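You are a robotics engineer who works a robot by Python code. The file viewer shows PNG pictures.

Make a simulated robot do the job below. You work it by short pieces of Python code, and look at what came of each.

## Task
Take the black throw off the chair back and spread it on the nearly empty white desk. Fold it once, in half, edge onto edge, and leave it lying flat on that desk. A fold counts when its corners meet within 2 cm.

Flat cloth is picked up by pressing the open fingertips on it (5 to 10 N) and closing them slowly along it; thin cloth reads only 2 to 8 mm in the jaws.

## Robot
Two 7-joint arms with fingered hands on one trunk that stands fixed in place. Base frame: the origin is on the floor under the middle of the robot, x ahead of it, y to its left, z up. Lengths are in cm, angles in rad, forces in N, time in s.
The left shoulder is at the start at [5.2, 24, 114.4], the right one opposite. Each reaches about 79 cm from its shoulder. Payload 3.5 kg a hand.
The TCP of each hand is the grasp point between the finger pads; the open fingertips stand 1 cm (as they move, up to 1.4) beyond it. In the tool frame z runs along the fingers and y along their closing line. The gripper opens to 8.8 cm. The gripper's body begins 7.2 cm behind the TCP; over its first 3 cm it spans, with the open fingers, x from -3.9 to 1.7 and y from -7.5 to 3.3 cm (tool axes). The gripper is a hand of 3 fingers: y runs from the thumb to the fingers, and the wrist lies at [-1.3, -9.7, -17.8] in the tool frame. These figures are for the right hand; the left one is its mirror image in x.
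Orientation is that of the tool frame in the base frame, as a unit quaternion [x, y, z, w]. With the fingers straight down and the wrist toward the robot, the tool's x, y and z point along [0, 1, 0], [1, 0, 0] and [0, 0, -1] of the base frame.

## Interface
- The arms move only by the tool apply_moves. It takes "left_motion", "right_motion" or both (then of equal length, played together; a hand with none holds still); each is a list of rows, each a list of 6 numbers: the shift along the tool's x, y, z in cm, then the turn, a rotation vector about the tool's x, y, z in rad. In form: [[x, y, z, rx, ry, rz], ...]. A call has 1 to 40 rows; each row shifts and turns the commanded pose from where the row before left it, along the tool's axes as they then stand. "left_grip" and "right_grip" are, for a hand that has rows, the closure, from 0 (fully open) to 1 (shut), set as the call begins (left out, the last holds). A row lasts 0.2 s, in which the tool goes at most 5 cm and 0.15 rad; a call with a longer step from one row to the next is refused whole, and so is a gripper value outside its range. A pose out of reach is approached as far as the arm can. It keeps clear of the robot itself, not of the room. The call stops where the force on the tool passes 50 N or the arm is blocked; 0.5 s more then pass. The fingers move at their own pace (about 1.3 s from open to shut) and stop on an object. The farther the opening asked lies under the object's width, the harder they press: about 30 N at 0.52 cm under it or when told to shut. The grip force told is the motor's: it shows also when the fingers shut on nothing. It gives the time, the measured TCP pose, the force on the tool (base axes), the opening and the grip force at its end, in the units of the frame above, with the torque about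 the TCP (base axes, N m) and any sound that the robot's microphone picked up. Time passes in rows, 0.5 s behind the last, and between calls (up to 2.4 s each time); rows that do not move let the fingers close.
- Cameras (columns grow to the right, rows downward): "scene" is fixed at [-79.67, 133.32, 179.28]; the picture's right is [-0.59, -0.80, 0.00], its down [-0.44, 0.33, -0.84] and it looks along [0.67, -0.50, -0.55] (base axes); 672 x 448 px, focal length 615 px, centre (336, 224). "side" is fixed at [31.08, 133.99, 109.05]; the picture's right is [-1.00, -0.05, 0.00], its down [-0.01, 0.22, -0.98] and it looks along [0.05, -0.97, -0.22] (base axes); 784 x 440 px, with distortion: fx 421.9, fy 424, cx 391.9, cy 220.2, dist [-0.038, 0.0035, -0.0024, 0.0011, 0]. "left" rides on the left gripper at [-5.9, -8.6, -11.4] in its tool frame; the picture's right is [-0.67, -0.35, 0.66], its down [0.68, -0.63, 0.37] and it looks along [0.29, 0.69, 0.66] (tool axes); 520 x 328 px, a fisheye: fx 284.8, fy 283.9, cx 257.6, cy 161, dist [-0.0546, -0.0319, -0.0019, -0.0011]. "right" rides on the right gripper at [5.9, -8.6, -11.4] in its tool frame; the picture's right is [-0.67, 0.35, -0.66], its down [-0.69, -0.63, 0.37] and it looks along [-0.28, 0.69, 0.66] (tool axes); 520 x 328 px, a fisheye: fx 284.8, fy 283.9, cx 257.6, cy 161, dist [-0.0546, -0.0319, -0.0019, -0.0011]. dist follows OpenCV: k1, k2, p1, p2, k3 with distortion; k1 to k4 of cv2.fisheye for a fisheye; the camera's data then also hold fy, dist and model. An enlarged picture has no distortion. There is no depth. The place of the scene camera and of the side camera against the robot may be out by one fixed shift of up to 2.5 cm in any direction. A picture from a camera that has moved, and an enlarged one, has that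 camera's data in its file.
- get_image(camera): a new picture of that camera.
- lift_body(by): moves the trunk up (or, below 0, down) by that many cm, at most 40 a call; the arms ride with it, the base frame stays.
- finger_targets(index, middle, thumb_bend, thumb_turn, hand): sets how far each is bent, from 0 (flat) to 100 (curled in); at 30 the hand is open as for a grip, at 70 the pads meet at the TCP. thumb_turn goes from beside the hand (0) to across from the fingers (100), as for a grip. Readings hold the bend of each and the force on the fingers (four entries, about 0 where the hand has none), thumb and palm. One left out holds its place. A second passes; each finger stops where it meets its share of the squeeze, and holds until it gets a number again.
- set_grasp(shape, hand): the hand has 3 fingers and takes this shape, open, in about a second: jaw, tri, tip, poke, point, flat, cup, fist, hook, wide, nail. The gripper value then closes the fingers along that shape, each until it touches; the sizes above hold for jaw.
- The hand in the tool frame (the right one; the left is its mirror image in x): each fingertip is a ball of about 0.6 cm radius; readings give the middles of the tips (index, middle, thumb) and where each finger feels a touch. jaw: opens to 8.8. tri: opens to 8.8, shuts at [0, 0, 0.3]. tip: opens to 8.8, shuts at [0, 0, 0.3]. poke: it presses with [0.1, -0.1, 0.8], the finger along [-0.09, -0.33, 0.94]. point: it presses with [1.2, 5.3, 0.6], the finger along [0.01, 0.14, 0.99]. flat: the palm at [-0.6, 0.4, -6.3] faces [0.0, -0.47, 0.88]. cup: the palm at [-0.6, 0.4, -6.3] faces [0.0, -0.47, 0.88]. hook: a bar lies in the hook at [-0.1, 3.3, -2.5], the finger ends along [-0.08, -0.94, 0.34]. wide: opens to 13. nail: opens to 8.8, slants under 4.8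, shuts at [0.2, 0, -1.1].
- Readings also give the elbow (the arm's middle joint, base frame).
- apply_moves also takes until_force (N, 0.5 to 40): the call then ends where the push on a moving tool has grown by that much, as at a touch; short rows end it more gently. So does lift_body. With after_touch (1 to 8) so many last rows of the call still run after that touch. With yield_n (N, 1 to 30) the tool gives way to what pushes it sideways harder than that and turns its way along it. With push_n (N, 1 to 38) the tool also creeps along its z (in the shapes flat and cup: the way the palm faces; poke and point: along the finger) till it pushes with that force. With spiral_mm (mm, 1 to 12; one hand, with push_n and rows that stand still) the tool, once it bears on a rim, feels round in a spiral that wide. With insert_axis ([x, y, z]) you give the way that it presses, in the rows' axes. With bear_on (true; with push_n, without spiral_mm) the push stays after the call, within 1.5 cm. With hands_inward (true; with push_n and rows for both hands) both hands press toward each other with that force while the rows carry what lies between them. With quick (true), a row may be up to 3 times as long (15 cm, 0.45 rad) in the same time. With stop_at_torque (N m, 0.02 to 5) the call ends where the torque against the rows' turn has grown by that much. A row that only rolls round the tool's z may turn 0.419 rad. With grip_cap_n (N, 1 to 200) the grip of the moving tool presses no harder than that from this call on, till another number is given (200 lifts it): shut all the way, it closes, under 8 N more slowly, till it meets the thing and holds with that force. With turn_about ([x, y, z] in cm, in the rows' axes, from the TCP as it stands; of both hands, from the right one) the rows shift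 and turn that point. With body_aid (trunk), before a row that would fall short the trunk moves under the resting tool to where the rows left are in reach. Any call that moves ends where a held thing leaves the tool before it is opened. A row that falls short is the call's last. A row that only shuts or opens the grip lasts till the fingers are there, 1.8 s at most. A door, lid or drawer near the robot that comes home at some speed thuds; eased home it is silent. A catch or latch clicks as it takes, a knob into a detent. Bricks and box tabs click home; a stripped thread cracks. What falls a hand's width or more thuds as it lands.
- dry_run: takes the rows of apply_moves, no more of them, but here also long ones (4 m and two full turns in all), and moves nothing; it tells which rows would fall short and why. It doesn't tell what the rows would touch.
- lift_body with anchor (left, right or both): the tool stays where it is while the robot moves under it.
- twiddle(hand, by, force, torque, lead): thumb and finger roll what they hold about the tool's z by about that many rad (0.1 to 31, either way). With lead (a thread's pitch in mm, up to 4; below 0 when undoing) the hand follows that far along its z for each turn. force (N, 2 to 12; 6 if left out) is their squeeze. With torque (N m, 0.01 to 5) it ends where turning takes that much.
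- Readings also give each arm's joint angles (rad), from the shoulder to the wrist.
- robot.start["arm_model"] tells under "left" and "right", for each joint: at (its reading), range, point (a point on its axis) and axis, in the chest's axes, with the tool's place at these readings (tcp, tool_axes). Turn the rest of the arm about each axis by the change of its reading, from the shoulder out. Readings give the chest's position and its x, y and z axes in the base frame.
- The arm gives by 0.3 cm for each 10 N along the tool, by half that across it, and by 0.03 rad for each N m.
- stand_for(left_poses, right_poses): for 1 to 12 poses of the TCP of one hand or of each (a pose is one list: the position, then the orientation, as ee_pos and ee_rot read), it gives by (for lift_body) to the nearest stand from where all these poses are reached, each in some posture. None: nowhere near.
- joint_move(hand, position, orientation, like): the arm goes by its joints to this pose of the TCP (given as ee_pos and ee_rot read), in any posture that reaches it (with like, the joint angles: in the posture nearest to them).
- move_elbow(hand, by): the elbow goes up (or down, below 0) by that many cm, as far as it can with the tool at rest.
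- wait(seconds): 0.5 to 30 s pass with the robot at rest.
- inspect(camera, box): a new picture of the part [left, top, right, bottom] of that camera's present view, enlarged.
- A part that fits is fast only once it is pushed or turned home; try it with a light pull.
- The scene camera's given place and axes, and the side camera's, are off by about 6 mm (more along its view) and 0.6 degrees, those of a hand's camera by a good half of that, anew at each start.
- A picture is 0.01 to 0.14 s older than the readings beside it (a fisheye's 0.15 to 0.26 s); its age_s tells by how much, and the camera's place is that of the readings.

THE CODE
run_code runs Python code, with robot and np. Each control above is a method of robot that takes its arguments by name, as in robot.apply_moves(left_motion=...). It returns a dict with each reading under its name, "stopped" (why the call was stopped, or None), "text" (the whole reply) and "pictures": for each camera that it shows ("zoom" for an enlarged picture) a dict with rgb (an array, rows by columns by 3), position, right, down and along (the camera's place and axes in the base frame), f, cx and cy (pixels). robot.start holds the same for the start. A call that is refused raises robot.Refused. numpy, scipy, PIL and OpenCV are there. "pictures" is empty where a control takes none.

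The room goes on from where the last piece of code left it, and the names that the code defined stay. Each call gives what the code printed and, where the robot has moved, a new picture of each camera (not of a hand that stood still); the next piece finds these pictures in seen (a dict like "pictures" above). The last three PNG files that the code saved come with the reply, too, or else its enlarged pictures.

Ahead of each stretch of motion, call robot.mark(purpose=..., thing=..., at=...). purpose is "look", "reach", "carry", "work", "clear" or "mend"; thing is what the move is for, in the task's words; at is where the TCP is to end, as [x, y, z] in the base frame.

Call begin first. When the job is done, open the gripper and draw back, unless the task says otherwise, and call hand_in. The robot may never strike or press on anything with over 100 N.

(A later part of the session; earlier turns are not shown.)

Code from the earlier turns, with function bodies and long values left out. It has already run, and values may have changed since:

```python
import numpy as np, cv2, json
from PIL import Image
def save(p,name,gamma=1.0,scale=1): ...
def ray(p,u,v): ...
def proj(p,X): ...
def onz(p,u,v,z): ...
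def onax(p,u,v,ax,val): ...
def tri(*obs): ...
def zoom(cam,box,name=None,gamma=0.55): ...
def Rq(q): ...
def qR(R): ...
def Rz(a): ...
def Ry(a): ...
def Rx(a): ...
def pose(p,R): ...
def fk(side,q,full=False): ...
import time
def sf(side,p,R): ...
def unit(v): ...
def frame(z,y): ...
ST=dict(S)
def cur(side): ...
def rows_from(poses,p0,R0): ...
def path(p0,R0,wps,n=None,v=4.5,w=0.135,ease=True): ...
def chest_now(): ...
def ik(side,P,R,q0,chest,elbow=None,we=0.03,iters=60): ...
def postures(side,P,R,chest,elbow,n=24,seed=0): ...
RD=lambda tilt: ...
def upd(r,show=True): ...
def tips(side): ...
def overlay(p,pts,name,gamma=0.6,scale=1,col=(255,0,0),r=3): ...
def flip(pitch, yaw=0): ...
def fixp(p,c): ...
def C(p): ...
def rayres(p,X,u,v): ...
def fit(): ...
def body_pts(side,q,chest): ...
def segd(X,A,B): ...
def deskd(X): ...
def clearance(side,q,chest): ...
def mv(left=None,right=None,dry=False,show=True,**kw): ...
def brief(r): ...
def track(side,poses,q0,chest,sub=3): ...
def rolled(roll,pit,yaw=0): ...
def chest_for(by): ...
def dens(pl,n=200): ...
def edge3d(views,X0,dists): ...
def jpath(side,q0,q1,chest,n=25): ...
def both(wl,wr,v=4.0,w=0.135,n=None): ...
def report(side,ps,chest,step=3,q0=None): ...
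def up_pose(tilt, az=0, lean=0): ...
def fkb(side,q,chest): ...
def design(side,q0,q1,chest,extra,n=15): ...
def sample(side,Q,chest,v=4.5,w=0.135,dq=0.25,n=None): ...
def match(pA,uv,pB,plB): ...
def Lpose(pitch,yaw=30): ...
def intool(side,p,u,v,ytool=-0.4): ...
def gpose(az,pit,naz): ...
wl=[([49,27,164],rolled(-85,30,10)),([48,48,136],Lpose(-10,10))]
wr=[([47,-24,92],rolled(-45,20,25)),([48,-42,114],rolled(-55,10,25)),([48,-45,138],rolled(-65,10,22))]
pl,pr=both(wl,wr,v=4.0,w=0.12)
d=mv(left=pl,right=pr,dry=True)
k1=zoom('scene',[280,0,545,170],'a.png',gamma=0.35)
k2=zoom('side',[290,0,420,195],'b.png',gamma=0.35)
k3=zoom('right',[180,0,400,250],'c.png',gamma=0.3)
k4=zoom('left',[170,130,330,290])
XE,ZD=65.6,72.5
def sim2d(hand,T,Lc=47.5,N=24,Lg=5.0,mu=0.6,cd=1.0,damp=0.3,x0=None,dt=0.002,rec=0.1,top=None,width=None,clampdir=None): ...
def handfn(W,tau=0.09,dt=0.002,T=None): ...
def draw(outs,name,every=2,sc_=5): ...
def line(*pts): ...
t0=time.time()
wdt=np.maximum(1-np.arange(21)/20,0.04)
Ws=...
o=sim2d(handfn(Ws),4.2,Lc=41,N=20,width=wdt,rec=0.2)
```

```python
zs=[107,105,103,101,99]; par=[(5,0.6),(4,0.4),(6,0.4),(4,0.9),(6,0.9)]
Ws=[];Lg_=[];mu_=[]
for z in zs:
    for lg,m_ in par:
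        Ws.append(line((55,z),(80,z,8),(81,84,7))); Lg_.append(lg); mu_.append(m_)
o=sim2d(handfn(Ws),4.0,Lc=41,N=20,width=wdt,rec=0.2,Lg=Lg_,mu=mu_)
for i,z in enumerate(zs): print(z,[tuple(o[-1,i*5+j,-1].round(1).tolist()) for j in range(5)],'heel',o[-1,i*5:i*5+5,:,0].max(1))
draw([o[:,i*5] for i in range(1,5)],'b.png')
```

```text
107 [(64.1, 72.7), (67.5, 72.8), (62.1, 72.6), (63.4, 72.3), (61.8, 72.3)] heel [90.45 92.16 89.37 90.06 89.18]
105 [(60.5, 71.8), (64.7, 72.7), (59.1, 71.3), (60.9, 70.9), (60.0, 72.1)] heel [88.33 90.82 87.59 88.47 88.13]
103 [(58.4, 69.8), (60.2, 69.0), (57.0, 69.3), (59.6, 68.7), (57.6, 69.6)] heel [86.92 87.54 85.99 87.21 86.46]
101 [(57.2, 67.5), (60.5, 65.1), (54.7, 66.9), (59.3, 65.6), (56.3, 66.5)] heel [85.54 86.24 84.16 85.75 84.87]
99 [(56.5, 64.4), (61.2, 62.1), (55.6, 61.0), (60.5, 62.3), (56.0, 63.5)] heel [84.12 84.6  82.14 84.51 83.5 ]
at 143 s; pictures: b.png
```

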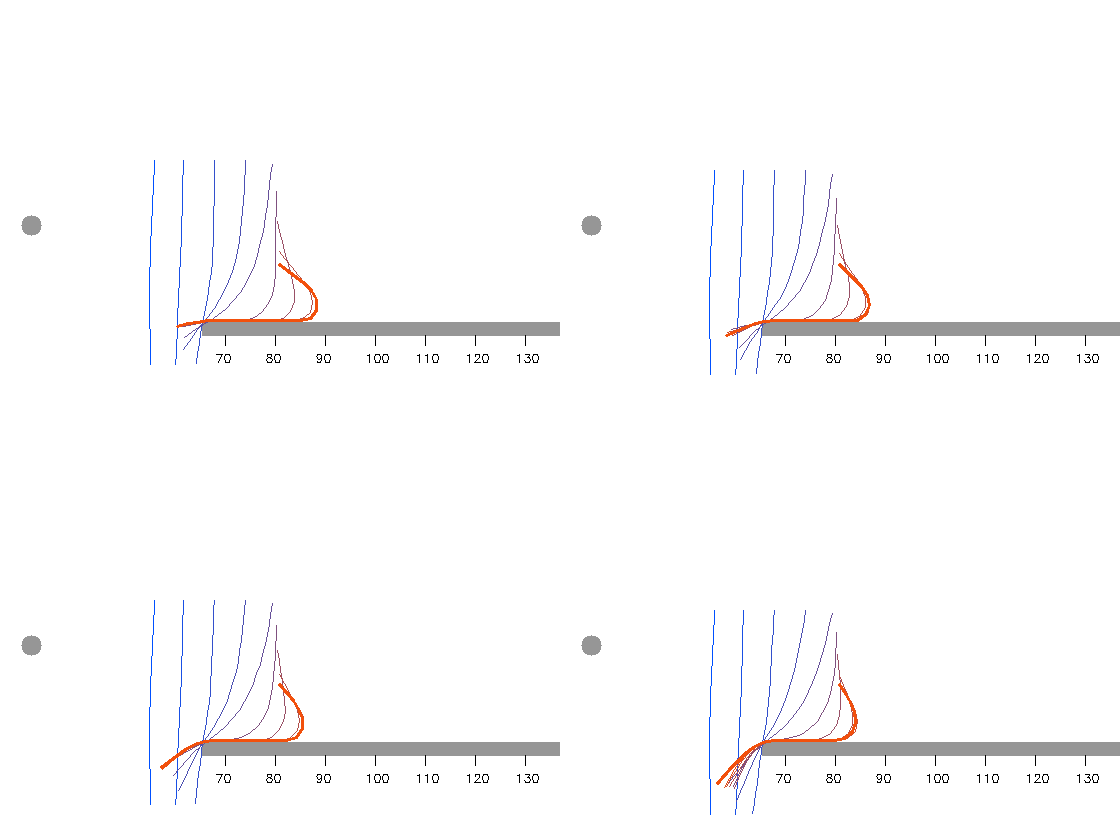

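```python
robot.mark(purpose='carry',thing='black throw',at=[48,-45,121])
r=upd(robot.lift_body(by=-17),False); brief(r); print(r['chest axes'])
ch=chest_now()
wl=[([55,50,111],Lpose(-12,10)),([74,51,108],Lpose(-15,10))]
wr=[([55,-43,103],rolled(-75,15,15)),([79,-42,102.5],rolled(-85,20,5))]
pl,pr=both(wl,wr,v=3.4,w=0.12)
pl2=pl+path(*pl[-1],[([74,45,96],Lpose(0,10))],n=6); pr2=pr+path(*pr[-1],[([78,-38,80],rolled(-85,-10,5))],n=6)
print(len(pl),np.array([np.linalg.norm(a[0]-b[0]) for a,b in zip(pl2,pr2)]))
d=mv(left=pl2,right=pr2,dry=True)
_=report('left',pl2,ch,3);_=report('right',pr2,ch,3)
```

```text
t 145.5 stopped None
left [47.6, 47.97, 119.12] [-0.499, 0.408, -0.5, 0.578] F [-0.3, -2.1, -0.6] w 0.0 gf 30.0 ff [0.0, 0.1, 0.0, 0.1, 0.1, 0.1] 
    q [1.393, 2.475, -0.794, 2.094, 2.012, -0.833, -2.344] elbow [1.08, 46.74, 119.58]
right [47.81, -44.99, 121.17] [-0.44, 0.464, -0.282, 0.715] F [-0.6, 0.6, -1.1] w 0.01 gf 30.0 ff [0.0, 0.0, 0.0, 0.1, 0.0, 0.0] 
    q [1.176, 2.424, -0.84, 1.665, -0.302, 1.185, -0.934] elbow [4.0, -47.12, 120.94]
chest [5.66, -0.01, 103.83] [-12.5, 33.0]
[[0.959, 0.0, -0.2833], [0.0, 1.0, 0.0002], [0.2833, -0.0002, 0.959]]
15 [93.05 93.19 93.34 93.49 93.62 93.67 93.57 93.42 93.33 93.28 93.26 93.25
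 93.26 93.28 93.3  92.36 90.54 88.77 87.06 85.42 84.62]
every row is in reach
left fingertips at the last pose, as now bent (base frame): [[74.4, 45.2, 96.0], [74.8, 43.7, 95.5], [74.6, 44.7, 96.5]]
right fingertips at the last pose, as now bent (base frame): [[78.2, -38.6, 79.3], [78.2, -37.1, 79.4], [78.3, -38.3, 80.6]]
l 0 [ 48.15  48.2  118.2 ] [ 1.39  2.46 -0.83  2.1   1.96 -0.79 -2.34] [  1.29  47.04 119.61] e0.00 chair 18.4 upper desk 42.2 fing
l 3 [ 51.99  49.46 113.02] [ 1.3   2.35 -0.93  2.1   1.62 -0.61 -2.18] [  4.59  48.49 119.13] e0.00 chair 17.8 upper desk 36.0 fing
l 6 [ 57.75  50.28 110.13] [ 1.25  2.13 -0.92  1.96  1.38 -0.63 -2.04] [ 10.44  50.8  116.47] e0.00 chair 16.5 upper desk 31.7 fing
l 9 [ 64.16  50.74 108.74] [ 1.26  1.87 -0.88  1.75  1.31 -0.71 -2.08] [ 16.9   51.85 112.43] e0.00 chair 14.0 fore desk 29.6 fing
l 12 [ 70.71  50.97 108.08] [ 1.34  1.61 -0.87  1.48  1.29 -0.77 -2.22] [ 23.42  50.75 108.74] e0.00 chair 10.3 upper desk 28.7 fing
l 15 [ 74.   50.4 106.8] [ 1.4   1.48 -0.88  1.34  1.29 -0.79 -2.29] [ 26.78  49.28 107.26] e0.00 chair 7.8 upper desk 27.5 fing
l 18 [74.  46.8 99.6] [ 1.37  1.42 -0.94  1.41  1.27 -0.92 -2.17] [ 28.01  48.67 105.72] e0.00 chair 6.0 upper desk 20.5 fing
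l 20 [74. 45. 96.] [ 1.36  1.37 -0.97  1.41  1.28 -0.98 -2.12] [ 28.95  48.09 104.78] e0.00 chair 4.9 upper desk 16.9 fing
r 0 [ 47.93 -44.84 119.59] [ 1.19  2.42 -0.88  1.72 -0.28  1.11 -0.95] [  3.66 -47.51 120.69] e0.00 chair 51.5 upper desk 44.3 fing
r 3 [ 49.83 -43.96 110.29] [ 1.3   2.38 -1.15  1.97 -0.15  0.72 -1.08] [  3.82 -48.85 118.77] e0.00 chair 51.6 upper desk 34.8 fing
r 6 [ 55.17 -42.98 102.99] [ 1.37  2.17 -1.32  2.03 -0.02  0.27 -1.18] [  8.89 -51.53 115.48] e0.00 chair 51.5 upper desk 25.7 fing
r 9 [ 64.68 -42.34 102.62] [-0.64  2.06  0.71  1.7  -0.59  0.04 -0.46] [ 17.85 -50.69 114.31] e0.00 chair 51.9 upper desk 23.4 fing
r 12 [ 74.23 -42.06 102.51] [-1.13  2.37  1.16  1.27 -0.52  0.03 -0.51] [ 26.5  -46.2  112.71] e0.00 chair 50.5 upper desk 22.9 fing
r 15 [ 78.9  -41.6  100.25] [-1.15  2.57  1.14  0.97 -0.19  0.12 -0.82] [ 30.76 -42.17 111.81] e3.49 chair 49.4 upper desk 24.0 fing
r 18 [ 78.3  -39.2   86.75] [-1.15  2.57  0.85  0.94 -0.18  0.21 -0.65] [ 30.55 -42.67 111.18] e12.88 chair 49.5 upper desk 14.9 fing
r 20 [ 78. -38.  80.] [-1.15  2.57  0.79  0.91 -0.2   0.27 -0.57] [ 30.48 -42.8  111.06] e19.62 chair 49.5 upper desk 13.4 fing
at 146 s; pictures: scene, right, left, side
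```

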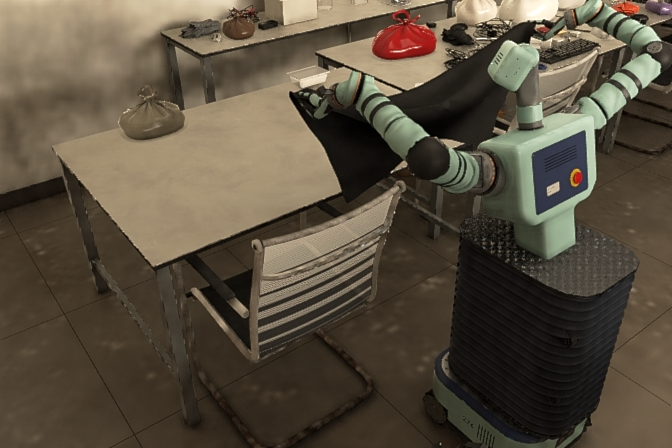

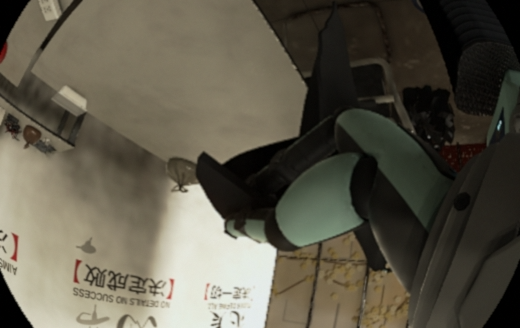

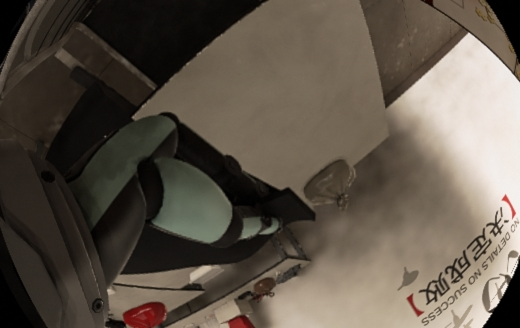

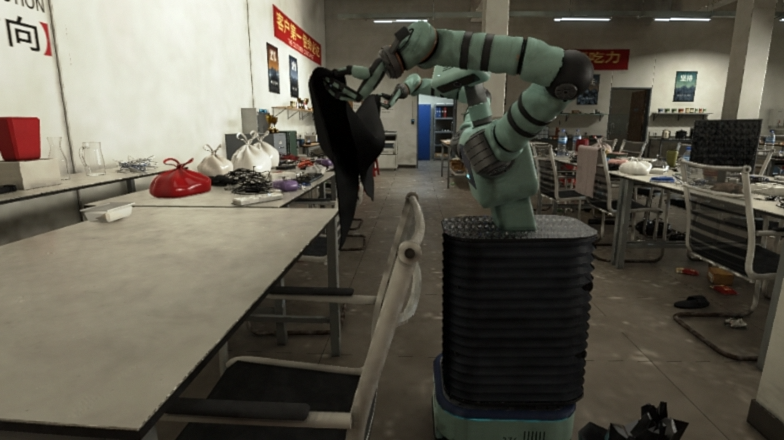

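```python
robot.mark(purpose='carry',thing='black throw',at=[79,-42,102.5])
r=mv(left=pl,right=pr)
```

```text
t 149.9 stopped None
left [74.13, 50.92, 107.73] [-0.479, 0.378, -0.521, 0.597] F [0.6, -0.2, -1.8] w 0.0 gf 30.1 ff [0.0, 0.0, 0.0, 0.0, 0.0, 0.0] 
    q [1.414, 1.506, -0.908, 1.354, 1.278, -0.764, -2.272] elbow [25.86, 49.63, 107.88]
right [78.96, -42.02, 102.3] [-0.406, 0.408, -0.526, 0.626] F [1.2, 1.2, -0.4] w 0.01 gf 29.6 ff [0.0, 0.0, 0.0, 0.1, 0.0, 0.1] 
    q [1.265, 1.264, -0.738, 1.248, -2.047, 0.52, 0.176] elbow [30.2, -47.22, 102.07]
{"left joints allow a turn about the tool's z of": [3.84, -6.283], "right joints allow a turn about the tool's z of": [1.396, -0.349]}
chest [5.82, 0.0, 103.97] [-12.5, 33.0]
at 150 s; pictures: scene, right, left, side
```

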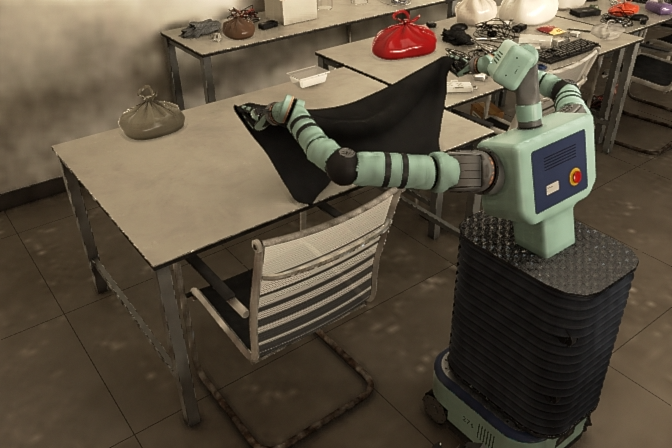

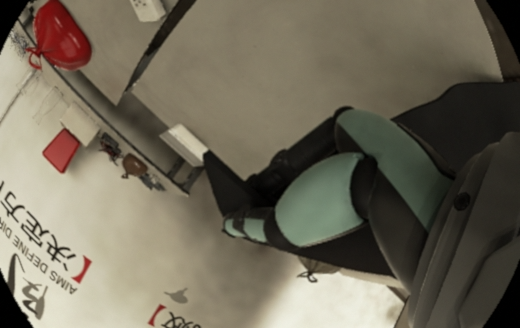

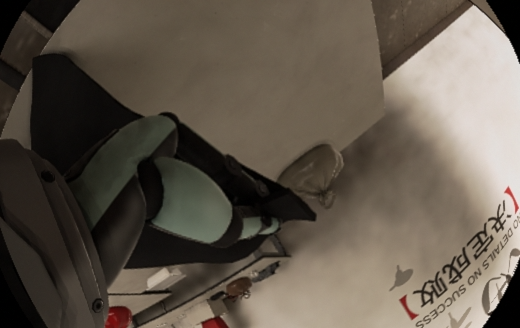

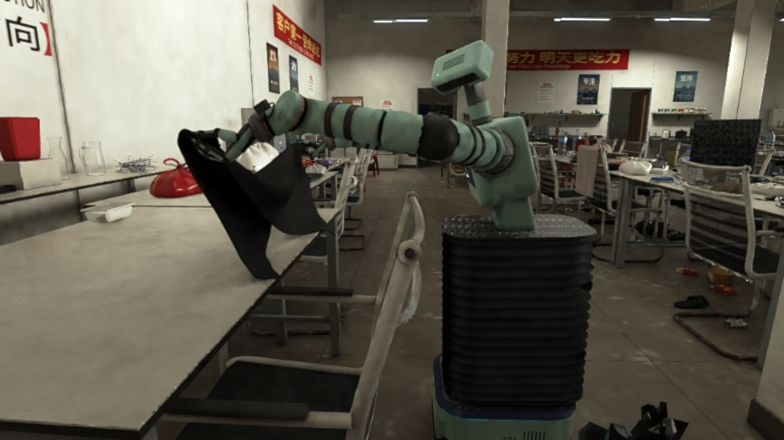

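```python
k2=zoom('side',[250,160,360,260],'a.png',gamma=0.45)
k3=zoom('right',[400,0,520,150],'b.png',gamma=0.35)
k1=zoom('scene',[370,100,480,200],'c.png',gamma=0.4)
```

```text
at 153 s; pictures: a.png, b.png, c.png
```

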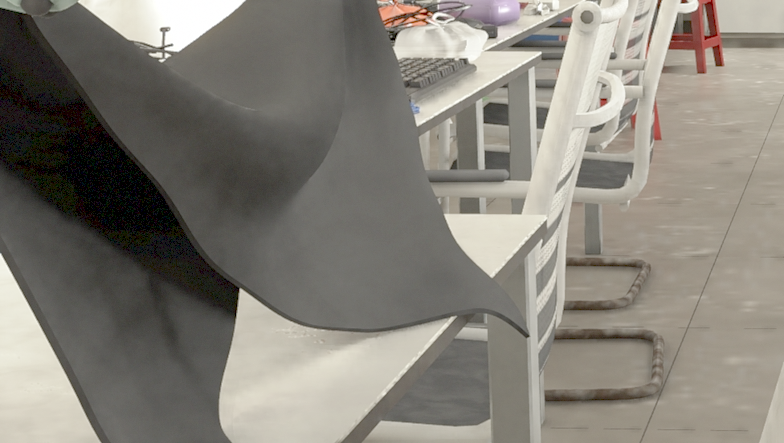

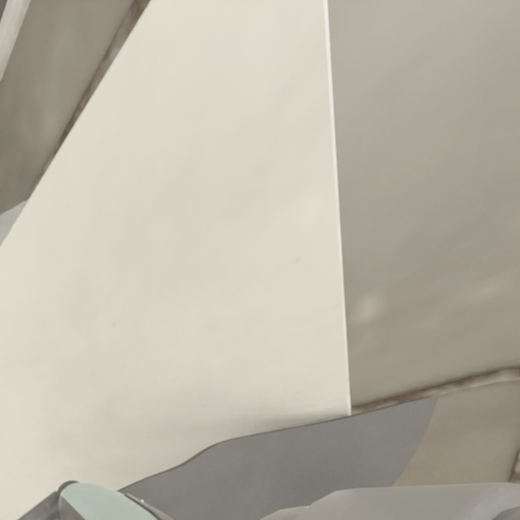

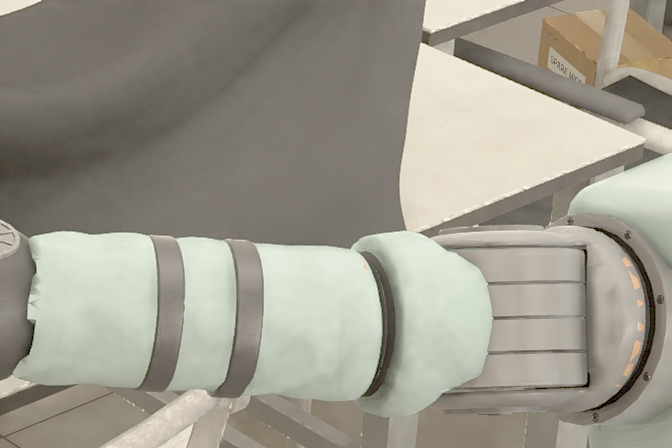

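```python
print('RL',tri((C(k2),527,333),(k3,437,398)),'edge',onz(k3,350,414,72.5),onz(k3,327,0,72.5))
ch=chest_now()
wl=[([76,47,98],Lpose(0,10))]
wr=[([80,-40,90],rolled(-85,8,5)),([78,-37,79],rolled(-85,-10,5))]
pl,pr=both(wl,wr,v=3.2,w=0.12)
d=mv(left=pl,right=pr,dry=True)
_=report('left',pl,ch,3);_=report('right',pr,ch,3)
if 'fall short' not in d['text']:
    robot.mark(purpose='carry',thing='black throw',at=[78,-37,79])
    r=mv(left=pl,right=pr)
```

```text
RL (array([ 60.68, -22.72,  69.29]), [0.03, 0.03]) edge [ 65.05 -25.63  72.5 ] [ 65.11 -50.46  72.5 ]
every row is in reach
left fingertips at the last pose, as now bent (base frame): [[76.3, 47.3, 98.2], [76.6, 45.9, 97.7], [76.4, 46.8, 98.7]]
right fingertips at the last pose, as now bent (base frame): [[78.3, -37.7, 78.5], [78.2, -36.2, 78.7], [78.5, -37.5, 79.9]]
l 0 [ 74.25  50.68 107.12] [ 1.42  1.49 -0.92  1.33  1.29 -0.77 -2.29] [ 26.92  49.27 107.66] e0.00 chair 8.1 upper desk 27.8 fing
l 3 [ 74.95  49.21 103.47] [ 1.42  1.43 -0.95  1.32  1.32 -0.85 -2.28] [ 28.16  48.6  106.88] e0.00 chair 7.1 upper desk 24.4 fing
l 6 [75.65 47.74 99.82] [ 1.43  1.37 -0.98  1.28  1.35 -0.92 -2.28] [ 29.6   47.69 106.01] e0.00 chair 6.1 upper desk 20.7 fing
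l 8 [76. 47. 98.] [ 1.44  1.34 -1.    1.26  1.37 -0.96 -2.28] [ 30.39  47.13 105.54] e0.00 chair 5.5 upper desk 18.9 fing
r 0 [ 79.25 -41.85 100.83] [ 1.27  1.23 -0.76  1.22 -2.05  0.53  0.16] [ 31.02 -46.91 101.4 ] e0.00 chair 48.7 upper desk 21.3 fing
r 3 [ 79.99 -40.39  91.93] [ 1.25  1.14 -0.83  1.13 -2.06  0.56  0.13] [ 32.34 -45.33  98.95] e0.00 chair 48.3 upper desk 12.8 fing
r 6 [ 79.16 -38.29  83.18] [ 1.26  1.05 -0.94  1.06 -2.05  0.69  0.09] [ 33.72 -43.46  97.38] e0.00 chair 47.8 upper desk 4.1 fing
r 8 [ 78. -37.  79.] [ 1.26  1.01 -0.99  1.03 -2.06  0.77  0.08] [ 34.27 -42.57  96.65] e0.00 chair 47.5 upper desk -0.0 fing
t 155.1 stopped None
left [76.08, 47.09, 98.0] [0.542, -0.457, 0.455, -0.539] F [0.4, -0.6, -1.1] w 0.0 gf 30.3 ff [0.1, 0.1, 0.1, 0.0, 0.0, 0.0] 
    q [1.435, 1.344, -0.983, 1.272, 1.379, -0.977, -2.278] elbow [29.94, 47.58, 105.72]
right [78.01, -37.12, 78.9] [0.541, -0.54, 0.415, -0.493] F [0.2, 0.2, 0.5] w 0.01 gf 30.1 ff [0.1, 0.0, 0.1, 0.0, 0.0, 0.0] 
    q [1.248, 1.021, -0.977, 1.052, -2.07, 0.771, 0.093] elbow [33.76, -42.84, 96.72]
{"left joints allow a turn about the tool's z of": [3.84, -5.585], "right joints allow a turn about the tool's z of": [1.396, -0.873]}
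chest [6.04, 0.01, 104.04] [-12.5, 33.0]
at 155 s; pictures: scene, right, left, side
```

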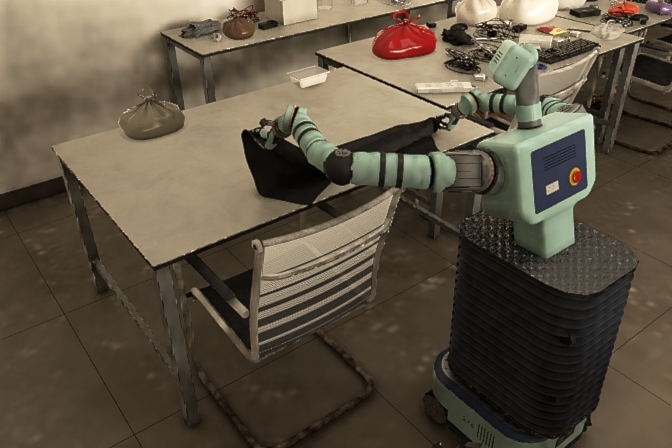

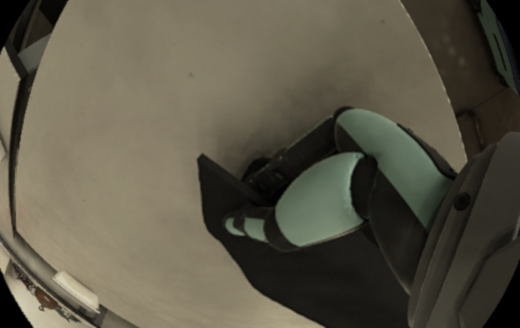

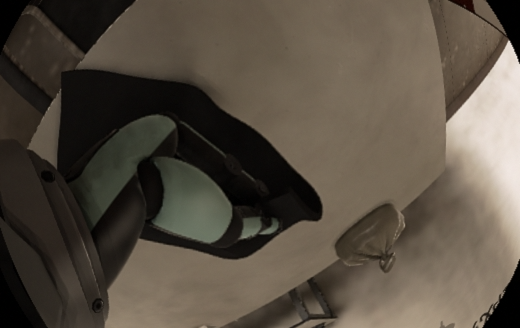

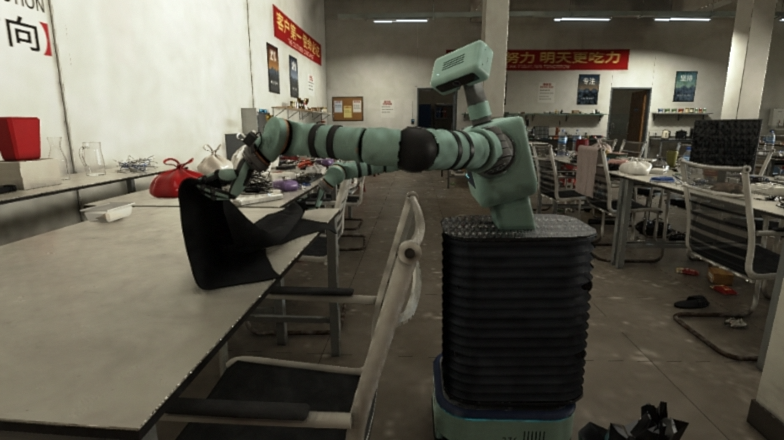

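```python
k2=zoom('side',[230,170,360,270],'a.png',gamma=0.45)
k1=zoom('scene',[350,95,490,200],'c.png',gamma=0.4)
```

```text
at 156 s; pictures: a.png, c.png
```

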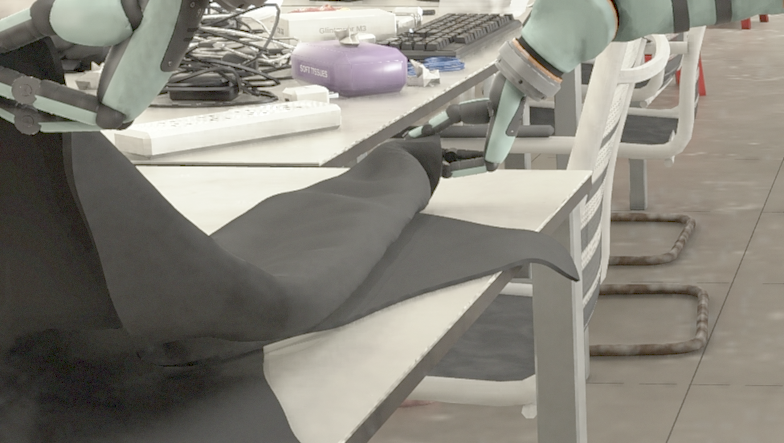

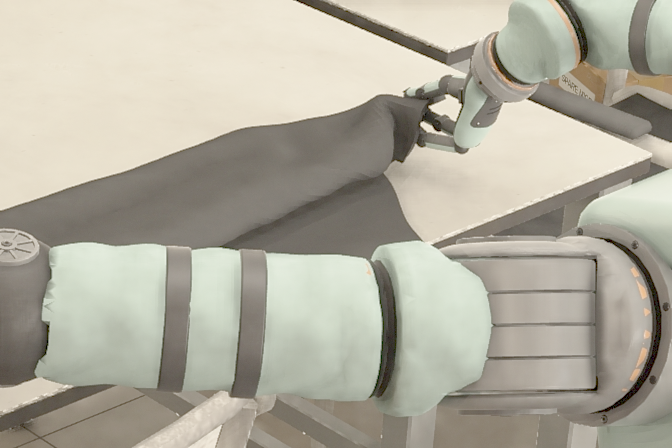

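```python
k2c=C(k2)
print('E2',[onz(k2c,u,v,72.9) for u,v in ((490,272),(400,300),(320,330))])
print('short',[onz(k2c,u,v,73.2) for u,v in ((525,230),(420,213))],onz(C(k1),387,178,73.2),onz(C(k1),425,240,73.2))
print('tip',onax(k2c,578,280,1,-22.7))
p,R=cur('right'); Rq_=rolled(-90,3,-38)
ps=[(p+[0,-0.3,0.6],R),(p+[-0.3,-0.8,1.2],R)]
ps+=path(*ps[-1],[(np.array([71,-41,82]),rolled(-88,-5,-5)),(np.array([56,-26,79]),rolled(-90,0,-28)),(np.array([53.5,-17,71]),Rq_)],v=4.0)
d=mv(right=ps,dry=True); _=report('right',ps,ch,2)
```

```text
E2 [array([ 65.71, -13.8 ,  72.9 ]), array([70.62, -4.54, 72.9 ]), array([74.09,  4.21, 72.9 ])]
short [array([ 65.86, -28.21,  73.2 ]), array([ 77.2 , -34.86,  73.2 ])] [ 77.24 -33.71  73.2 ] [ 65.81 -27.27  73.2 ]
tip [ 60.14 -22.7   70.05]
every row is in reach
right fingertips at the last pose, as now bent (base frame): [[53.3, -17.9, 70.7], [54.3, -16.6, 70.9], [53.4, -17.5, 72.1]]
r 0 [ 78.01 -37.42  79.5 ] [ 1.26  1.02 -0.98  1.04 -2.06  0.78  0.07] [ 34.15 -42.77  96.79] e0.00 chair 47.6 upper desk 0.5 fing
r 2 [ 76.2  -38.98  80.68] [ 1.22  1.11 -0.98  1.18 -2.14  0.78  0.21] [ 32.34 -45.    97.65] e0.00 chair 48.2 upper desk 1.7 fing
r 4 [ 69.14 -40.68  81.96] [ 1.07  1.33 -0.96  1.63 -2.65  0.89  0.83] [ 27.08 -49.45  99.35] e0.00 chair 49.4 upper desk 2.9 fing
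r 6 [ 62.93 -36.24  81.29] [ 1.26  1.39 -1.3   1.97 -2.86  1.21  1.29] [ 27.68 -49.42 102.52] e4.45 chair 49.4 upper desk 3.4 fing
r 8 [ 58.26 -30.21  80.14] [ 2.23  0.87 -2.57  2.1  -2.86  1.27  2.32] [ 38.1  -33.49 116.34] e3.57 chair 40.3 fore desk 7.5 fing
r 10 [ 55.06 -23.68  77.74] [ 2.19  0.54 -2.51  2.06 -2.81  1.48  2.45] [ 40.84 -24.1  113.86] e0.00 chair 32.4 fore desk 8.3 fing
r 12 [ 53.6  -18.28  72.44] [ 2.04  0.3  -2.42  1.83 -2.67  1.62  2.44] [ 41.59 -18.16 107.48] e0.00 chair 25.5 fore desk 9.9 fing
r 13 [ 53.5 -17.   71. ] [ 2.    0.25 -2.4   1.75 -2.64  1.64  2.42] [ 41.44 -16.94 105.72] e0.00 chair 23.9 fore desk 10.4 fing
at 156 s; pictures: scene, side
```

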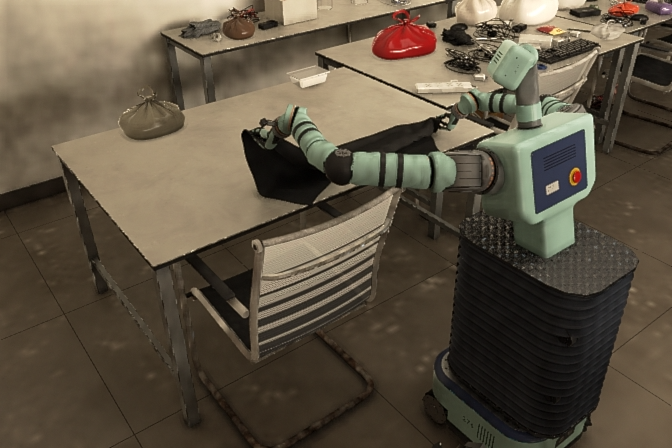

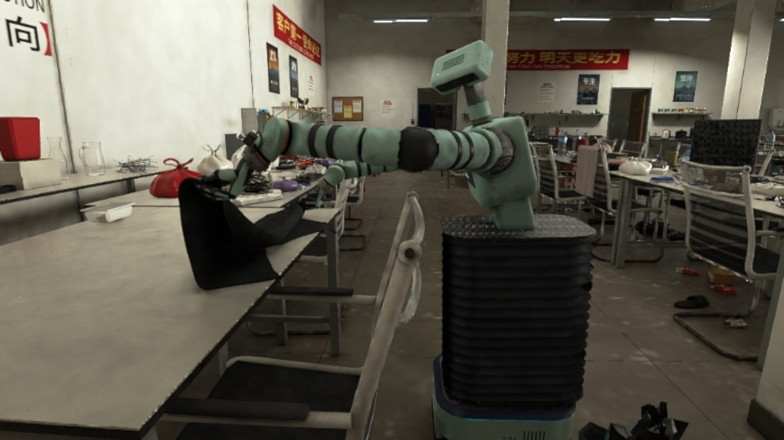

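```python
for yaw,pit in ((-25,10),(-30,15),(-20,5)):
    Rq_=rolled(-90,pit,yaw); G2=np.array([62.8,-23.3,71])
    ps=[(p+[0,-0.3,0.6],R),(p+[-0.3,-0.8,1.2],R)]
    ps+=path(*ps[-1],[(np.array([71,-40,82]),rolled(-88,0,3)),(np.array([56,-27,79]),rolled(-90,pit,yaw*0.5)),(G2-9*Rq_[:,2]+[0,0,1.5],Rq_),(G2,Rq_)],v=4.0)
    d=mv(right=ps,dry=True); _=report('right',ps,ch,3)
```

```text
every row is in reach
right fingertips at the last pose, as now bent (base frame): [[62.8, -24.2, 70.7], [63.5, -22.7, 70.9], [62.7, -23.7, 72.1]]
r 0 [ 78.01 -37.42  79.5 ] [ 1.26  1.02 -0.98  1.04 -2.06  0.78  0.07] [ 34.15 -42.77  96.79] e0.00 chair 47.6 upper desk 0.5 fing
r 3 [ 72.72 -39.83  81.8 ] [ 1.08  1.25 -0.93  1.43 -2.32  0.66  0.46] [ 28.46 -48.31  98.08] e0.00 chair 49.1 upper desk 2.7 fing
r 6 [ 62.64 -35.87  81.3 ] [ 0.76  1.34 -0.76  2.   -2.86  1.02  1.08] [ 22.63 -51.15  96.44] e7.26 chair 50.1 upper desk 3.8 fing
r 9 [ 56.05 -27.18  79.07] [ 2.27  0.43 -2.57  2.23 -2.86  1.52  2.73] [ 40.22 -20.43 115.35] e10.43 chair 31.1 fore desk 12.6 fing
r 12 [ 54.78 -19.64  71.06] [ 2.02  0.19 -2.57  1.86 -2.86  1.63  2.6 ] [ 41.12 -15.6  105.68] e2.46 chair 27.5 fore desk 9.9 fing
r 15 [ 62.8 -23.3  71. ] [ 1.95  0.36 -2.57  1.62 -2.86  1.4   2.49] [ 42.06 -20.9  105.12] e2.17 chair 31.8 fore desk 3.3 fing
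every row is in reach
right fingertips at the last pose, as now bent (base frame): [[62.8, -24.2, 70.8], [63.6, -22.8, 70.9], [62.6, -23.6, 72.1]]
r 0 [ 78.01 -37.42  79.5 ] [ 1.26  1.02 -0.98  1.04 -2.06  0.78  0.07] [ 34.15 -42.77  96.79] e0.00 chair 47.6 upper desk 0.5 fing
r 3 [ 72.6  -39.85  81.82] [ 1.08  1.26 -0.93  1.43 -2.33  0.66  0.47] [ 28.34 -48.39  98.09] e0.00 chair 49.1 upper desk 2.7 fing
r 6 [ 62.31 -35.74  81.27] [ 0.78  1.35 -0.82  2.04 -2.86  1.08  1.17] [ 22.83 -51.14  96.79] e10.49 chair 50.1 upper desk 6.0 fing
r 9 [ 55.96 -26.72  78.87] [ 2.27  0.23 -2.57  2.19 -2.86  1.58  2.88] [ 39.57 -14.58 113.63] e12.42 chair 28.3 fore desk 12.9 fing
r 12 [ 55.28 -19.13  70.42] [ 1.94  0.15 -2.57  1.72 -2.86  1.74  2.51] [ 40.97 -15.21 103.06] e1.24 chair 26.4 fore desk 8.7 fing
r 15 [ 62.8 -23.3  71. ] [ 1.9   0.31 -2.57  1.53 -2.86  1.53  2.42] [ 41.93 -20.02 103.1 ] e1.13 chair 30.3 fore desk 2.8 fing
every row is in reach
right fingertips at the last pose, as now bent (base frame): [[62.9, -24.2, 70.7], [63.4, -22.7, 70.9], [62.8, -23.7, 72.1]]
r 0 [ 78.01 -37.42  79.5 ] [ 1.26  1.02 -0.98  1.04 -2.06  0.78  0.07] [ 34.15 -42.77  96.79] e0.00 chair 47.6 upper desk 0.5 fing
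r 3 [ 72.39 -39.89  81.87] [ 1.07  1.26 -0.92  1.45 -2.34  0.65  0.49] [ 28.14 -48.54  98.12] e0.00 chair 49.2 upper desk 2.8 fing
r 6 [ 61.96 -35.1   81.16] [ 0.79  1.36 -0.8   2.02 -2.86  1.04  1.08] [ 22.88 -51.22  97.21] e6.31 chair 50.1 upper desk 4.4 fing
r 9 [ 55.59 -25.73  78.18] [ 2.26  0.5  -2.57  2.22 -2.86  1.45  2.66] [ 40.32 -22.59 115.46] e8.54 chair 32.2 fore desk 12.4 fing
r 12 [ 57.32 -20.96  71.17] [ 2.05  0.3  -2.57  1.87 -2.86  1.43  2.62] [ 41.6  -18.33 107.68] e3.54 chair 29.6 fore desk 8.4 fing
r 14 [ 62.8 -23.3  71. ] [ 2.    0.41 -2.57  1.69 -2.86  1.27  2.53] [ 42.07 -22.11 106.94] e3.08 chair 33.4 fore desk 3.7 thumb
at 156 s; pictures: scene, side
```

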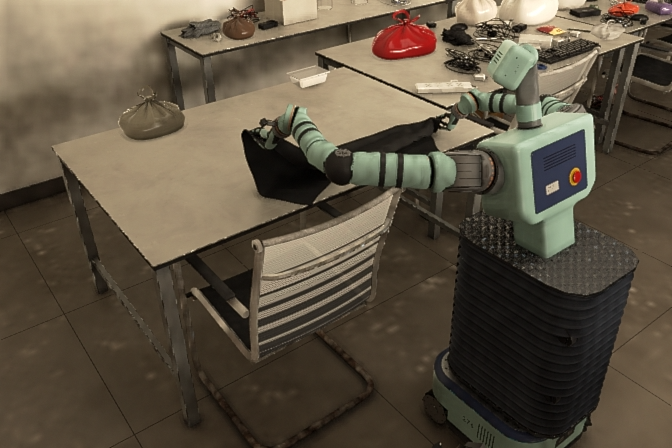

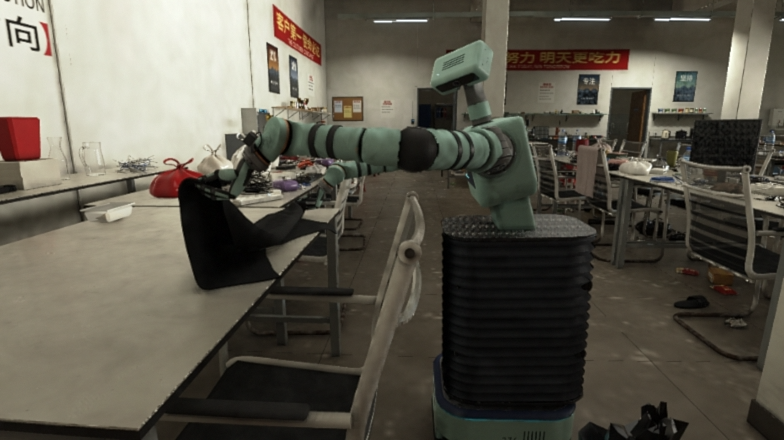

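```python
Rq_=rolled(-90,3,-38); G2=np.array([62.8,-23.6,71]); pre2=G2-9*Rq_[:,2]+[0,0,0.5]
for end in ([71,-41,82.5],[66,-39,84]):
    ps=[(p+[0,-0.3,0.6],R),(p+[-0.3,-0.8,1.2],R)]
    ps+=path(*ps[-1],[(np.array(end),rolled(-88,0,8))],v=3.5)
    qs=track('right',ps,ST['right_joint angles'],ch)[-1][0]; print('start',qs)
    for E in ([25,-45,95],[35,-35,105]):
        for q,e in postures('right',pre2,Rq_,ch,E,n=10):
            c,d,dev,sink,PP=jpath('right',qs,q,ch)
            print(q,e,'dev %.1f sink %.1f desk %.1f %s'%(dev,sink,d[0],d[1]),PP[::6].round().tolist())
```

```text
start [ 0.99  1.32 -0.86  1.48 -2.19  0.55  0.34]
[ 1.15  0.58 -1.34  1.72  2.36  2.35  1.14] [ 35.08 -32.78  86.85] dev 29.8 sink 0.0 desk -1.6 fing [[71.0, -41.0, 83.0], [56.0, -18.0, 74.0], [47.0, -7.0, 94.0], [60.0, -17.0, 97.0], [56.0, -18.0, 71.0]]
[ 1.14  0.58 -1.33  1.72  0.97 -2.36 -0.25] [ 34.99 -32.78  86.72] dev 14.7 sink 0.0 desk -1.6 fing [[71.0, -41.0, 83.0], [72.0, -25.0, 86.0], [72.0, -23.0, 86.0], [66.0, -23.0, 77.0], [56.0, -18.0, 71.0]]
[ 1.5   0.59 -1.78  1.72  2.86  2.17  1.64] [ 40.   -30.02  95.13] dev 30.6 sink 0.0 desk -1.6 fing [[71.0, -41.0, 83.0], [56.0, -16.0, 75.0], [49.0, -4.0, 95.0], [63.0, -11.0, 94.0], [56.0, -18.0, 71.0]]
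[ 1.71  0.51 -2.04  1.71  1.33 -1.97  0.1 ] [ 41.66 -26.4   99.82] dev 17.6 sink 0.7 desk -1.6 fing [[71.0, -41.0, 83.0], [72.0, -21.0, 84.0], [71.0, -13.0, 81.0], [65.0, -13.0, 73.0], [56.0, -18.0, 71.0]]
start [ 0.88  1.47 -0.82  1.76 -2.43  0.6   0.65]
[ 1.15  0.58 -1.34  1.72  2.36  2.35  1.14] [ 35.08 -32.78  86.85] dev 31.0 sink 0.0 desk 1.8 fing [[66.0, -39.0, 84.0], [50.0, -19.0, 73.0], [42.0, -8.0, 94.0], [58.0, -17.0, 98.0], [56.0, -18.0, 71.0]]
[ 1.14  0.58 -1.33  1.72  0.97 -2.36 -0.25] [ 34.99 -32.78  86.72] dev 15.0 sink 0.0 desk -1.6 fing [[66.0, -39.0, 84.0], [67.0, -23.0, 87.0], [68.0, -22.0, 87.0], [65.0, -23.0, 78.0], [56.0, -18.0, 71.0]]
[ 1.5   0.59 -1.78  1.72  2.86  2.17  1.64] [ 40.   -30.02  95.13] dev 31.3 sink 0.0 desk -0.4 fing [[66.0, -39.0, 84.0], [49.0, -18.0, 74.0], [43.0, -6.0, 95.0], [62.0, -11.0, 95.0], [56.0, -18.0, 71.0]]
[ 1.71  0.51 -2.04  1.71  1.33 -1.97  0.1 ] [ 41.66 -26.4   99.82] dev 16.2 sink 0.9 desk -1.6 fing [[66.0, -39.0, 84.0], [66.0, -19.0, 83.0], [68.0, -12.0, 82.0], [64.0, -13.0, 73.0], [56.0, -18.0, 71.0]]
at 156 s; pictures: none, as the robot has not moved
```

```python
for yaw,pit,roll in ((-10,-5,-90),(0,0,-90),(-10,-15,-90),(-10,0,-105)):
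    Rq_=rolled(roll,pit,yaw); G2=np.array([62.8,-23.6,71])
    ps=[(p+[0,-0.3,0.6],R),(p+[-0.3,-0.8,1.2],R)]
    ps+=path(*ps[-1],[(np.array([71,-40,82]),rolled(-88,-5,8)),(np.array([57,-28,79]),rolled(roll,pit,yaw*0.3)),(G2-8*Rq_[:,2]+[0,0,0.5],Rq_),(G2,Rq_)],v=4.0)
    print(yaw,pit,roll); _=report('right',ps,ch,3)
    for q,e in postures('right',G2,Rq_,ch,[25,-45,90],n=8): print('    ',q,e)
```

```text
-10 -5 -90
r 0 [ 78.01 -37.42  79.5 ] [ 1.26  1.02 -0.98  1.04 -2.06  0.78  0.07] [ 34.15 -42.77  96.79] e0.00 chair 47.6 upper desk 0.5 fing
r 3 [ 72.81 -39.82  81.78] [ 1.12  1.25 -0.93  1.37 -2.11  0.71  0.21] [ 28.86 -48.13  98.58] e0.00 chair 49.0 upper desk 2.7 fing
r 6 [ 63.06 -35.74  81.22] [ 0.89  1.42 -0.86  1.92 -2.71  0.87  0.84] [ 23.42 -51.42  99.72] e0.00 chair 50.1 upper desk 2.8 fing
r 9 [ 56.65 -27.25  78.53] [ 1.38  1.35 -1.55  2.25 -2.86  1.34  1.39] [ 29.45 -48.25 103.07] e9.71 chair 42.6 fore desk 12.6 thumb
r 12 [ 57.41 -22.4   71.34] [ 2.1   0.51 -2.57  1.99 -2.86  1.19  2.58] [ 41.59 -23.98 110.79] e5.59 chair 34.2 fore desk 9.0 thumb
r 14 [ 62.8 -23.6  71. ] [ 2.03  0.59 -2.57  1.78 -2.86  1.01  2.48] [ 41.6  -26.97 109.52] e4.39 chair 38.3 fore desk 3.2 thumb
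     [ 0.93  0.88 -1.    1.79  0.57 -1.42 -1.31] [ 29.68 -42.14  87.66]
0 0 -90
r 0 [ 78.01 -37.42  79.5 ] [ 1.26  1.02 -0.98  1.04 -2.06  0.78  0.07] [ 34.15 -42.77  96.79] e0.00 chair 47.6 upper desk 0.5 fing
r 3 [ 72.39 -39.89  81.87] [ 1.1   1.27 -0.93  1.4  -2.12  0.7   0.23] [ 28.46 -48.44  98.71] e0.00 chair 49.1 upper desk 2.8 fing
r 6 [ 62.25 -34.66  81.05] [ 0.83  1.41 -0.82  1.97 -2.83  0.87  0.91] [ 22.82 -51.56  98.88] e0.00 chair 50.2 upper desk 3.0 fing
r 9 [ 55.95 -26.1   76.69] [ 1.35  1.32 -1.61  2.32 -2.86  1.4   1.45] [ 29.6  -48.08 101.93] e16.27 chair 41.4 fore desk 15.8 thumb
r 12 [ 60.81 -23.6   71.01] [ 2.07  0.5  -2.57  1.94 -2.86  1.17  2.66] [ 41.74 -24.18 109.91] e11.45 chair 34.5 fore desk 8.2 thumb
r 13 [ 62.8 -23.6  71. ] [ 2.04  0.55 -2.57  1.86 -2.86  1.1   2.62] [ 41.75 -25.6  109.39] e11.02 chair 36.2 fore desk 5.8 thumb
     [ 0.55 -0.37  0.47  1.8   0.22 -1.14  3.  ] [ 18.25 -13.07  75.88]
     [ 0.87  0.95 -1.01  1.81  0.38 -1.16 -1.44] [ 27.91 -44.17  88.17]
-10 -15 -90
r 0 [ 78.01 -37.42  79.5 ] [ 1.26  1.02 -0.98  1.04 -2.06  0.78  0.07] [ 34.15 -42.77  96.79] e0.00 chair 47.6 upper desk 0.5 fing
r 3 [ 72.43 -39.89  81.86] [ 1.1   1.27 -0.93  1.4  -2.12  0.7   0.23] [ 28.49 -48.42  98.69] e0.00 chair 49.1 upper desk 2.8 fing
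r 6 [ 62.18 -34.98  81.03] [ 0.97  1.44 -0.91  1.94 -2.61  0.97  0.77] [ 24.11 -51.23 100.76] e0.00 chair 50.0 upper desk 3.6 fing
r 9 [ 56.14 -25.68  77.5 ] [ 1.29  1.28 -1.36  2.18 -2.86  1.4   1.18] [ 30.1  -47.6  100.95] e2.82 chair 41.7 fore desk 10.5 fing
r 12 [ 60.91 -23.06  71.22] [ 1.79  0.94 -2.1   1.85 -2.86  1.08  1.79] [ 38.72 -37.51 105.9 ] e0.06 chair 39.8 fore desk 3.5 thumb
r 13 [ 62.8 -23.6  71. ] [ 1.78  0.93 -2.09  1.77 -2.81  1.02  1.76] [ 38.84 -37.29 105.58] e0.00 chair 40.9 fore desk 2.5 thumb
     [ 0.95  0.87 -0.91  1.76  0.84 -1.5  -1.44] [ 30.36 -41.8   88.1 ]
-10 0 -105
r 0 [ 78.01 -37.42  79.5 ] [ 1.26  1.02 -0.98  1.04 -2.06  0.78  0.07] [ 34.15 -42.77  96.79] e0.00 chair 47.6 upper desk 0.5 fing
r 3 [ 72.76 -39.83  81.79] [ 1.11  1.25 -0.93  1.38 -2.12  0.71  0.21] [ 28.81 -48.17  98.59] e0.00 chair 49.0 upper desk 2.7 fing
r 6 [ 62.96 -35.62  81.2 ] [ 0.9   1.4  -0.88  1.95 -2.86  0.98  0.84] [ 23.81 -51.16  99.11] e0.96 chair 50.0 upper desk 2.6 fing
r 9 [ 56.58 -27.08  78.34] [ 2.21  0.72 -2.57  2.19 -2.86  1.38  2.16] [ 39.73 -29.23 115.41] e7.40 chair 36.4 fore desk 11.5 fing
r 12 [ 57.35 -22.39  71.14] [ 2.05  0.39 -2.57  1.91 -2.86  1.37  2.3 ] [ 41.85 -20.95 108.49] e3.59 chair 31.8 fore desk 8.2 thumb
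r 14 [ 62.8 -23.6  71. ] [ 2.    0.48 -2.57  1.72 -2.86  1.21  2.18] [ 42.04 -23.98 107.62] e2.20 chair 35.4 fore desk 3.0 thumb
     [ 0.96  0.81 -1.09  1.73  2.65  1.63  0.84] [ 30.68 -40.23  86.81]
     [ 0.96  0.81 -1.08  1.73  0.48 -1.63 -1.33] [ 30.66 -40.22  86.77]
at 156 s; pictures: none, as the robot has not moved
```

```python
Rq_=rolled(-90,0,-25); G2=np.array([62.8,-23.6,71])
for end,Re in (([62,-42,86],rolled(-88,15,20)),([57,-40,86],rolled(-88,15,20)),([60,-40,90],rolled(-88,20,10))):
    ps=[(p+[0,-0.3,0.6],R),(p+[-0.3,-0.8,1.2],R)]
    ps+=path(*ps[-1],[(np.array(end),Re)],v=3.8)
    qs=track('right',ps,ST['right_joint angles'],ch)[-1][0]; print('start',qs)
    for back,dz in ((9,0.5),(12,2)):
        pre2=G2-back*Rq_[:,2]+[0,0,dz]
        q,err,pts=ik('right',pre2,Rq_,[0.93,0.88,-1.0,1.79,0.57,-1.42,-1.31],ch,elbow=[25,-45,90])
        c,d,dev,sink,PP=jpath('right',qs,q,ch)
        print(q,pts[3],'dev %.1f sink %.1f desk %.1f %s'%(dev,sink,d[0],d[1]),PP[::4].round().tolist())
```

```text
start [ 0.81  1.68 -1.01  1.76 -1.76 -0.17  0.32]
[ 0.97  0.74 -1.19  1.95  0.69 -2.1  -0.65] [ 31.02 -38.37  85.53] dev 7.3 sink 0.0 desk 0.3 fing [[62.0, -42.0, 86.0], [63.0, -36.0, 88.0], [64.0, -33.0, 88.0], [64.0, -32.0, 85.0], [62.0, -30.0, 81.0], [59.0, -26.0, 75.0], [55.0, -20.0, 72.0]]
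[ 0.97  0.72 -1.21  2.05  0.8  -2.29 -0.52] [ 31.05 -37.99  85.26] dev 7.5 sink 0.0 desk 2.2 fing [[62.0, -42.0, 86.0], [63.0, -35.0, 88.0], [64.0, -33.0, 88.0], [63.0, -32.0, 86.0], [61.0, -29.0, 81.0], [57.0, -25.0, 76.0], [52.0, -19.0, 73.0]]
start [ 0.07  1.54 -0.16  1.94 -2.54  0.08  0.81]
[ 0.97  0.74 -1.19  1.95  0.69 -2.1  -0.65] [ 31.02 -38.37  85.53] dev 8.2 sink 0.0 desk 1.7 fing [[57.0, -40.0, 86.0], [57.0, -34.0, 88.0], [58.0, -33.0, 91.0], [60.0, -33.0, 89.0], [60.0, -32.0, 83.0], [58.0, -27.0, 76.0], [55.0, -20.0, 72.0]]
[ 0.97  0.72 -1.21  2.05  0.8  -2.29 -0.52] [ 31.05 -37.99  85.26] dev 9.1 sink 0.0 desk 3.9 fing [[57.0, -40.0, 86.0], [57.0, -33.0, 89.0], [58.0, -32.0, 92.0], [59.0, -33.0, 90.0], [59.0, -31.0, 83.0], [56.0, -25.0, 77.0], [52.0, -19.0, 73.0]]
start [ 0.2   1.38 -0.09  1.99 -2.86  0.41  0.91]
[ 0.97  0.74 -1.19  1.95  0.69 -2.1  -0.65] [ 31.02 -38.37  85.53] dev 12.0 sink 0.0 desk 1.7 fing [[60.0, -40.0, 90.0], [59.0, -30.0, 90.0], [59.0, -26.0, 93.0], [61.0, -27.0, 92.0], [62.0, -27.0, 86.0], [59.0, -24.0, 78.0], [55.0, -20.0, 72.0]]
[ 0.97  0.72 -1.21  2.05  0.8  -2.29 -0.52] [ 31.05 -37.99  85.26] dev 12.7 sink 0.0 desk 4.1 fing [[60.0, -40.0, 90.0], [59.0, -29.0, 91.0], [58.0, -26.0, 94.0], [60.0, -27.0, 93.0], [60.0, -27.0, 86.0], [57.0, -23.0, 78.0], [52.0, -19.0, 73.0]]
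at 156 s; pictures: none, as the robot has not moved
```

```python
ps=[(p+[0,-0.3,0.6],R),(p+[-0.3,-0.8,1.2],R)]
ps+=path(*ps[-1],[(np.array([57,-40,86]),rolled(-88,15,20))],v=3.8)
d=mv(right=ps,dry=True)
if 'fall short' not in d['text']:
    robot.mark(purpose='clear',thing='black throw',at=[57,-40,86])
    r=mv(right=ps,right_grip=0.4)
    ch=chest_now(); pre2=G2-12*Rq_[:,2]+[0,0,2]
    q,err,pts=ik('right',pre2,Rq_,[0.93,0.88,-1.0,1.79,0.57,-1.42,-1.31],ch,elbow=[25,-45,90])
    c,d,dev,sink,PP=jpath('right',np.array(ST['right_joint angles']),q,ch); print(q,d,dev,sink,PP[::4].round().tolist())
    if d[0]>2.5 and dev<18:
        robot.mark(purpose='reach',thing='black throw',at=[62.8,-23.6,73])
        r=upd(robot.joint_move(hand='right',position=[float(a) for a in pre2],orientation=[float(a) for a in qR(Rq_)],like=[float(a) for a in q]),False); brief(r)
```

```text
every row is in reach
right fingertips at the last pose, as now bent (base frame): [[57.7, -40.5, 85.8], [57.1, -39.0, 86.1], [57.1, -40.3, 87.2]]
t 158.6 stopped None
left [76.25, 47.09, 97.94] [0.542, -0.456, 0.454, -0.54] F [-0.6, -0.2, 0.2] w 0.0 gf 30.3 ff [0.0, 0.1, 0.0, 0.0, 0.0, 0.0] 
    q [1.442, 1.344, -0.981, 1.271, 1.382, -0.984, -2.279] elbow [30.27, 47.37, 105.35]
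right [56.91, -40.03, 86.13] [-0.496, 0.357, -0.441, 0.657] F [-0.9, -0.3, 0.8] w 5.26 gf 0.0 ff [0.2, 0.0, 0.0, 0.1, 0.0, 0.1] 
    q [0.021, 1.559, -0.11, 1.953, -2.461, 0.07, 0.744] elbow [11.78, -53.98, 101.38]
{"right joints allow a turn about the tool's z of": [1.92, -0.349]}
chest [5.88, 0.12, 103.73] [-12.5, 33.0]
[ 0.98  0.73 -1.21  2.06  0.81 -2.3  -0.51] (np.float64(3.8932810042712735), 'fing') 8.280481569489591 0.0 [[57.0, -40.0, 86.0], [57.0, -34.0, 89.0], [57.0, -33.0, 92.0], [59.0, -34.0, 89.0], [58.0, -32.0, 83.0], [56.0, -26.0, 76.0], [52.0, -19.0, 73.0]]
t 162.4 stopped None
left [76.07, 47.15, 98.01] [0.543, -0.456, 0.454, -0.539] F [-0.4, 0.1, 0.1] w 0.0 gf 30.3 ff [0.1, 0.1, 0.1, 0.1, 0.1, 0.1] 
    q [1.44, 1.346, -0.981, 1.272, 1.382, -0.983, -2.278] elbow [29.86, 47.63, 105.55]
right [51.94, -18.54, 73.0] [0.378, -0.595, 0.599, -0.379] F [0.5, -0.7, 0.2] w 5.26 gf 0.2 ff [0.0, 0.0, 0.0, 0.1, 0.0, 0.0] 
    q [0.939, 0.721, -1.18, 2.066, 0.782, -2.306, -0.536] elbow [30.29, -37.93, 84.51]
chest [5.87, 0.12, 103.83] [-12.5, 33.0]
at 162 s; pictures: scene, right, left, side
```

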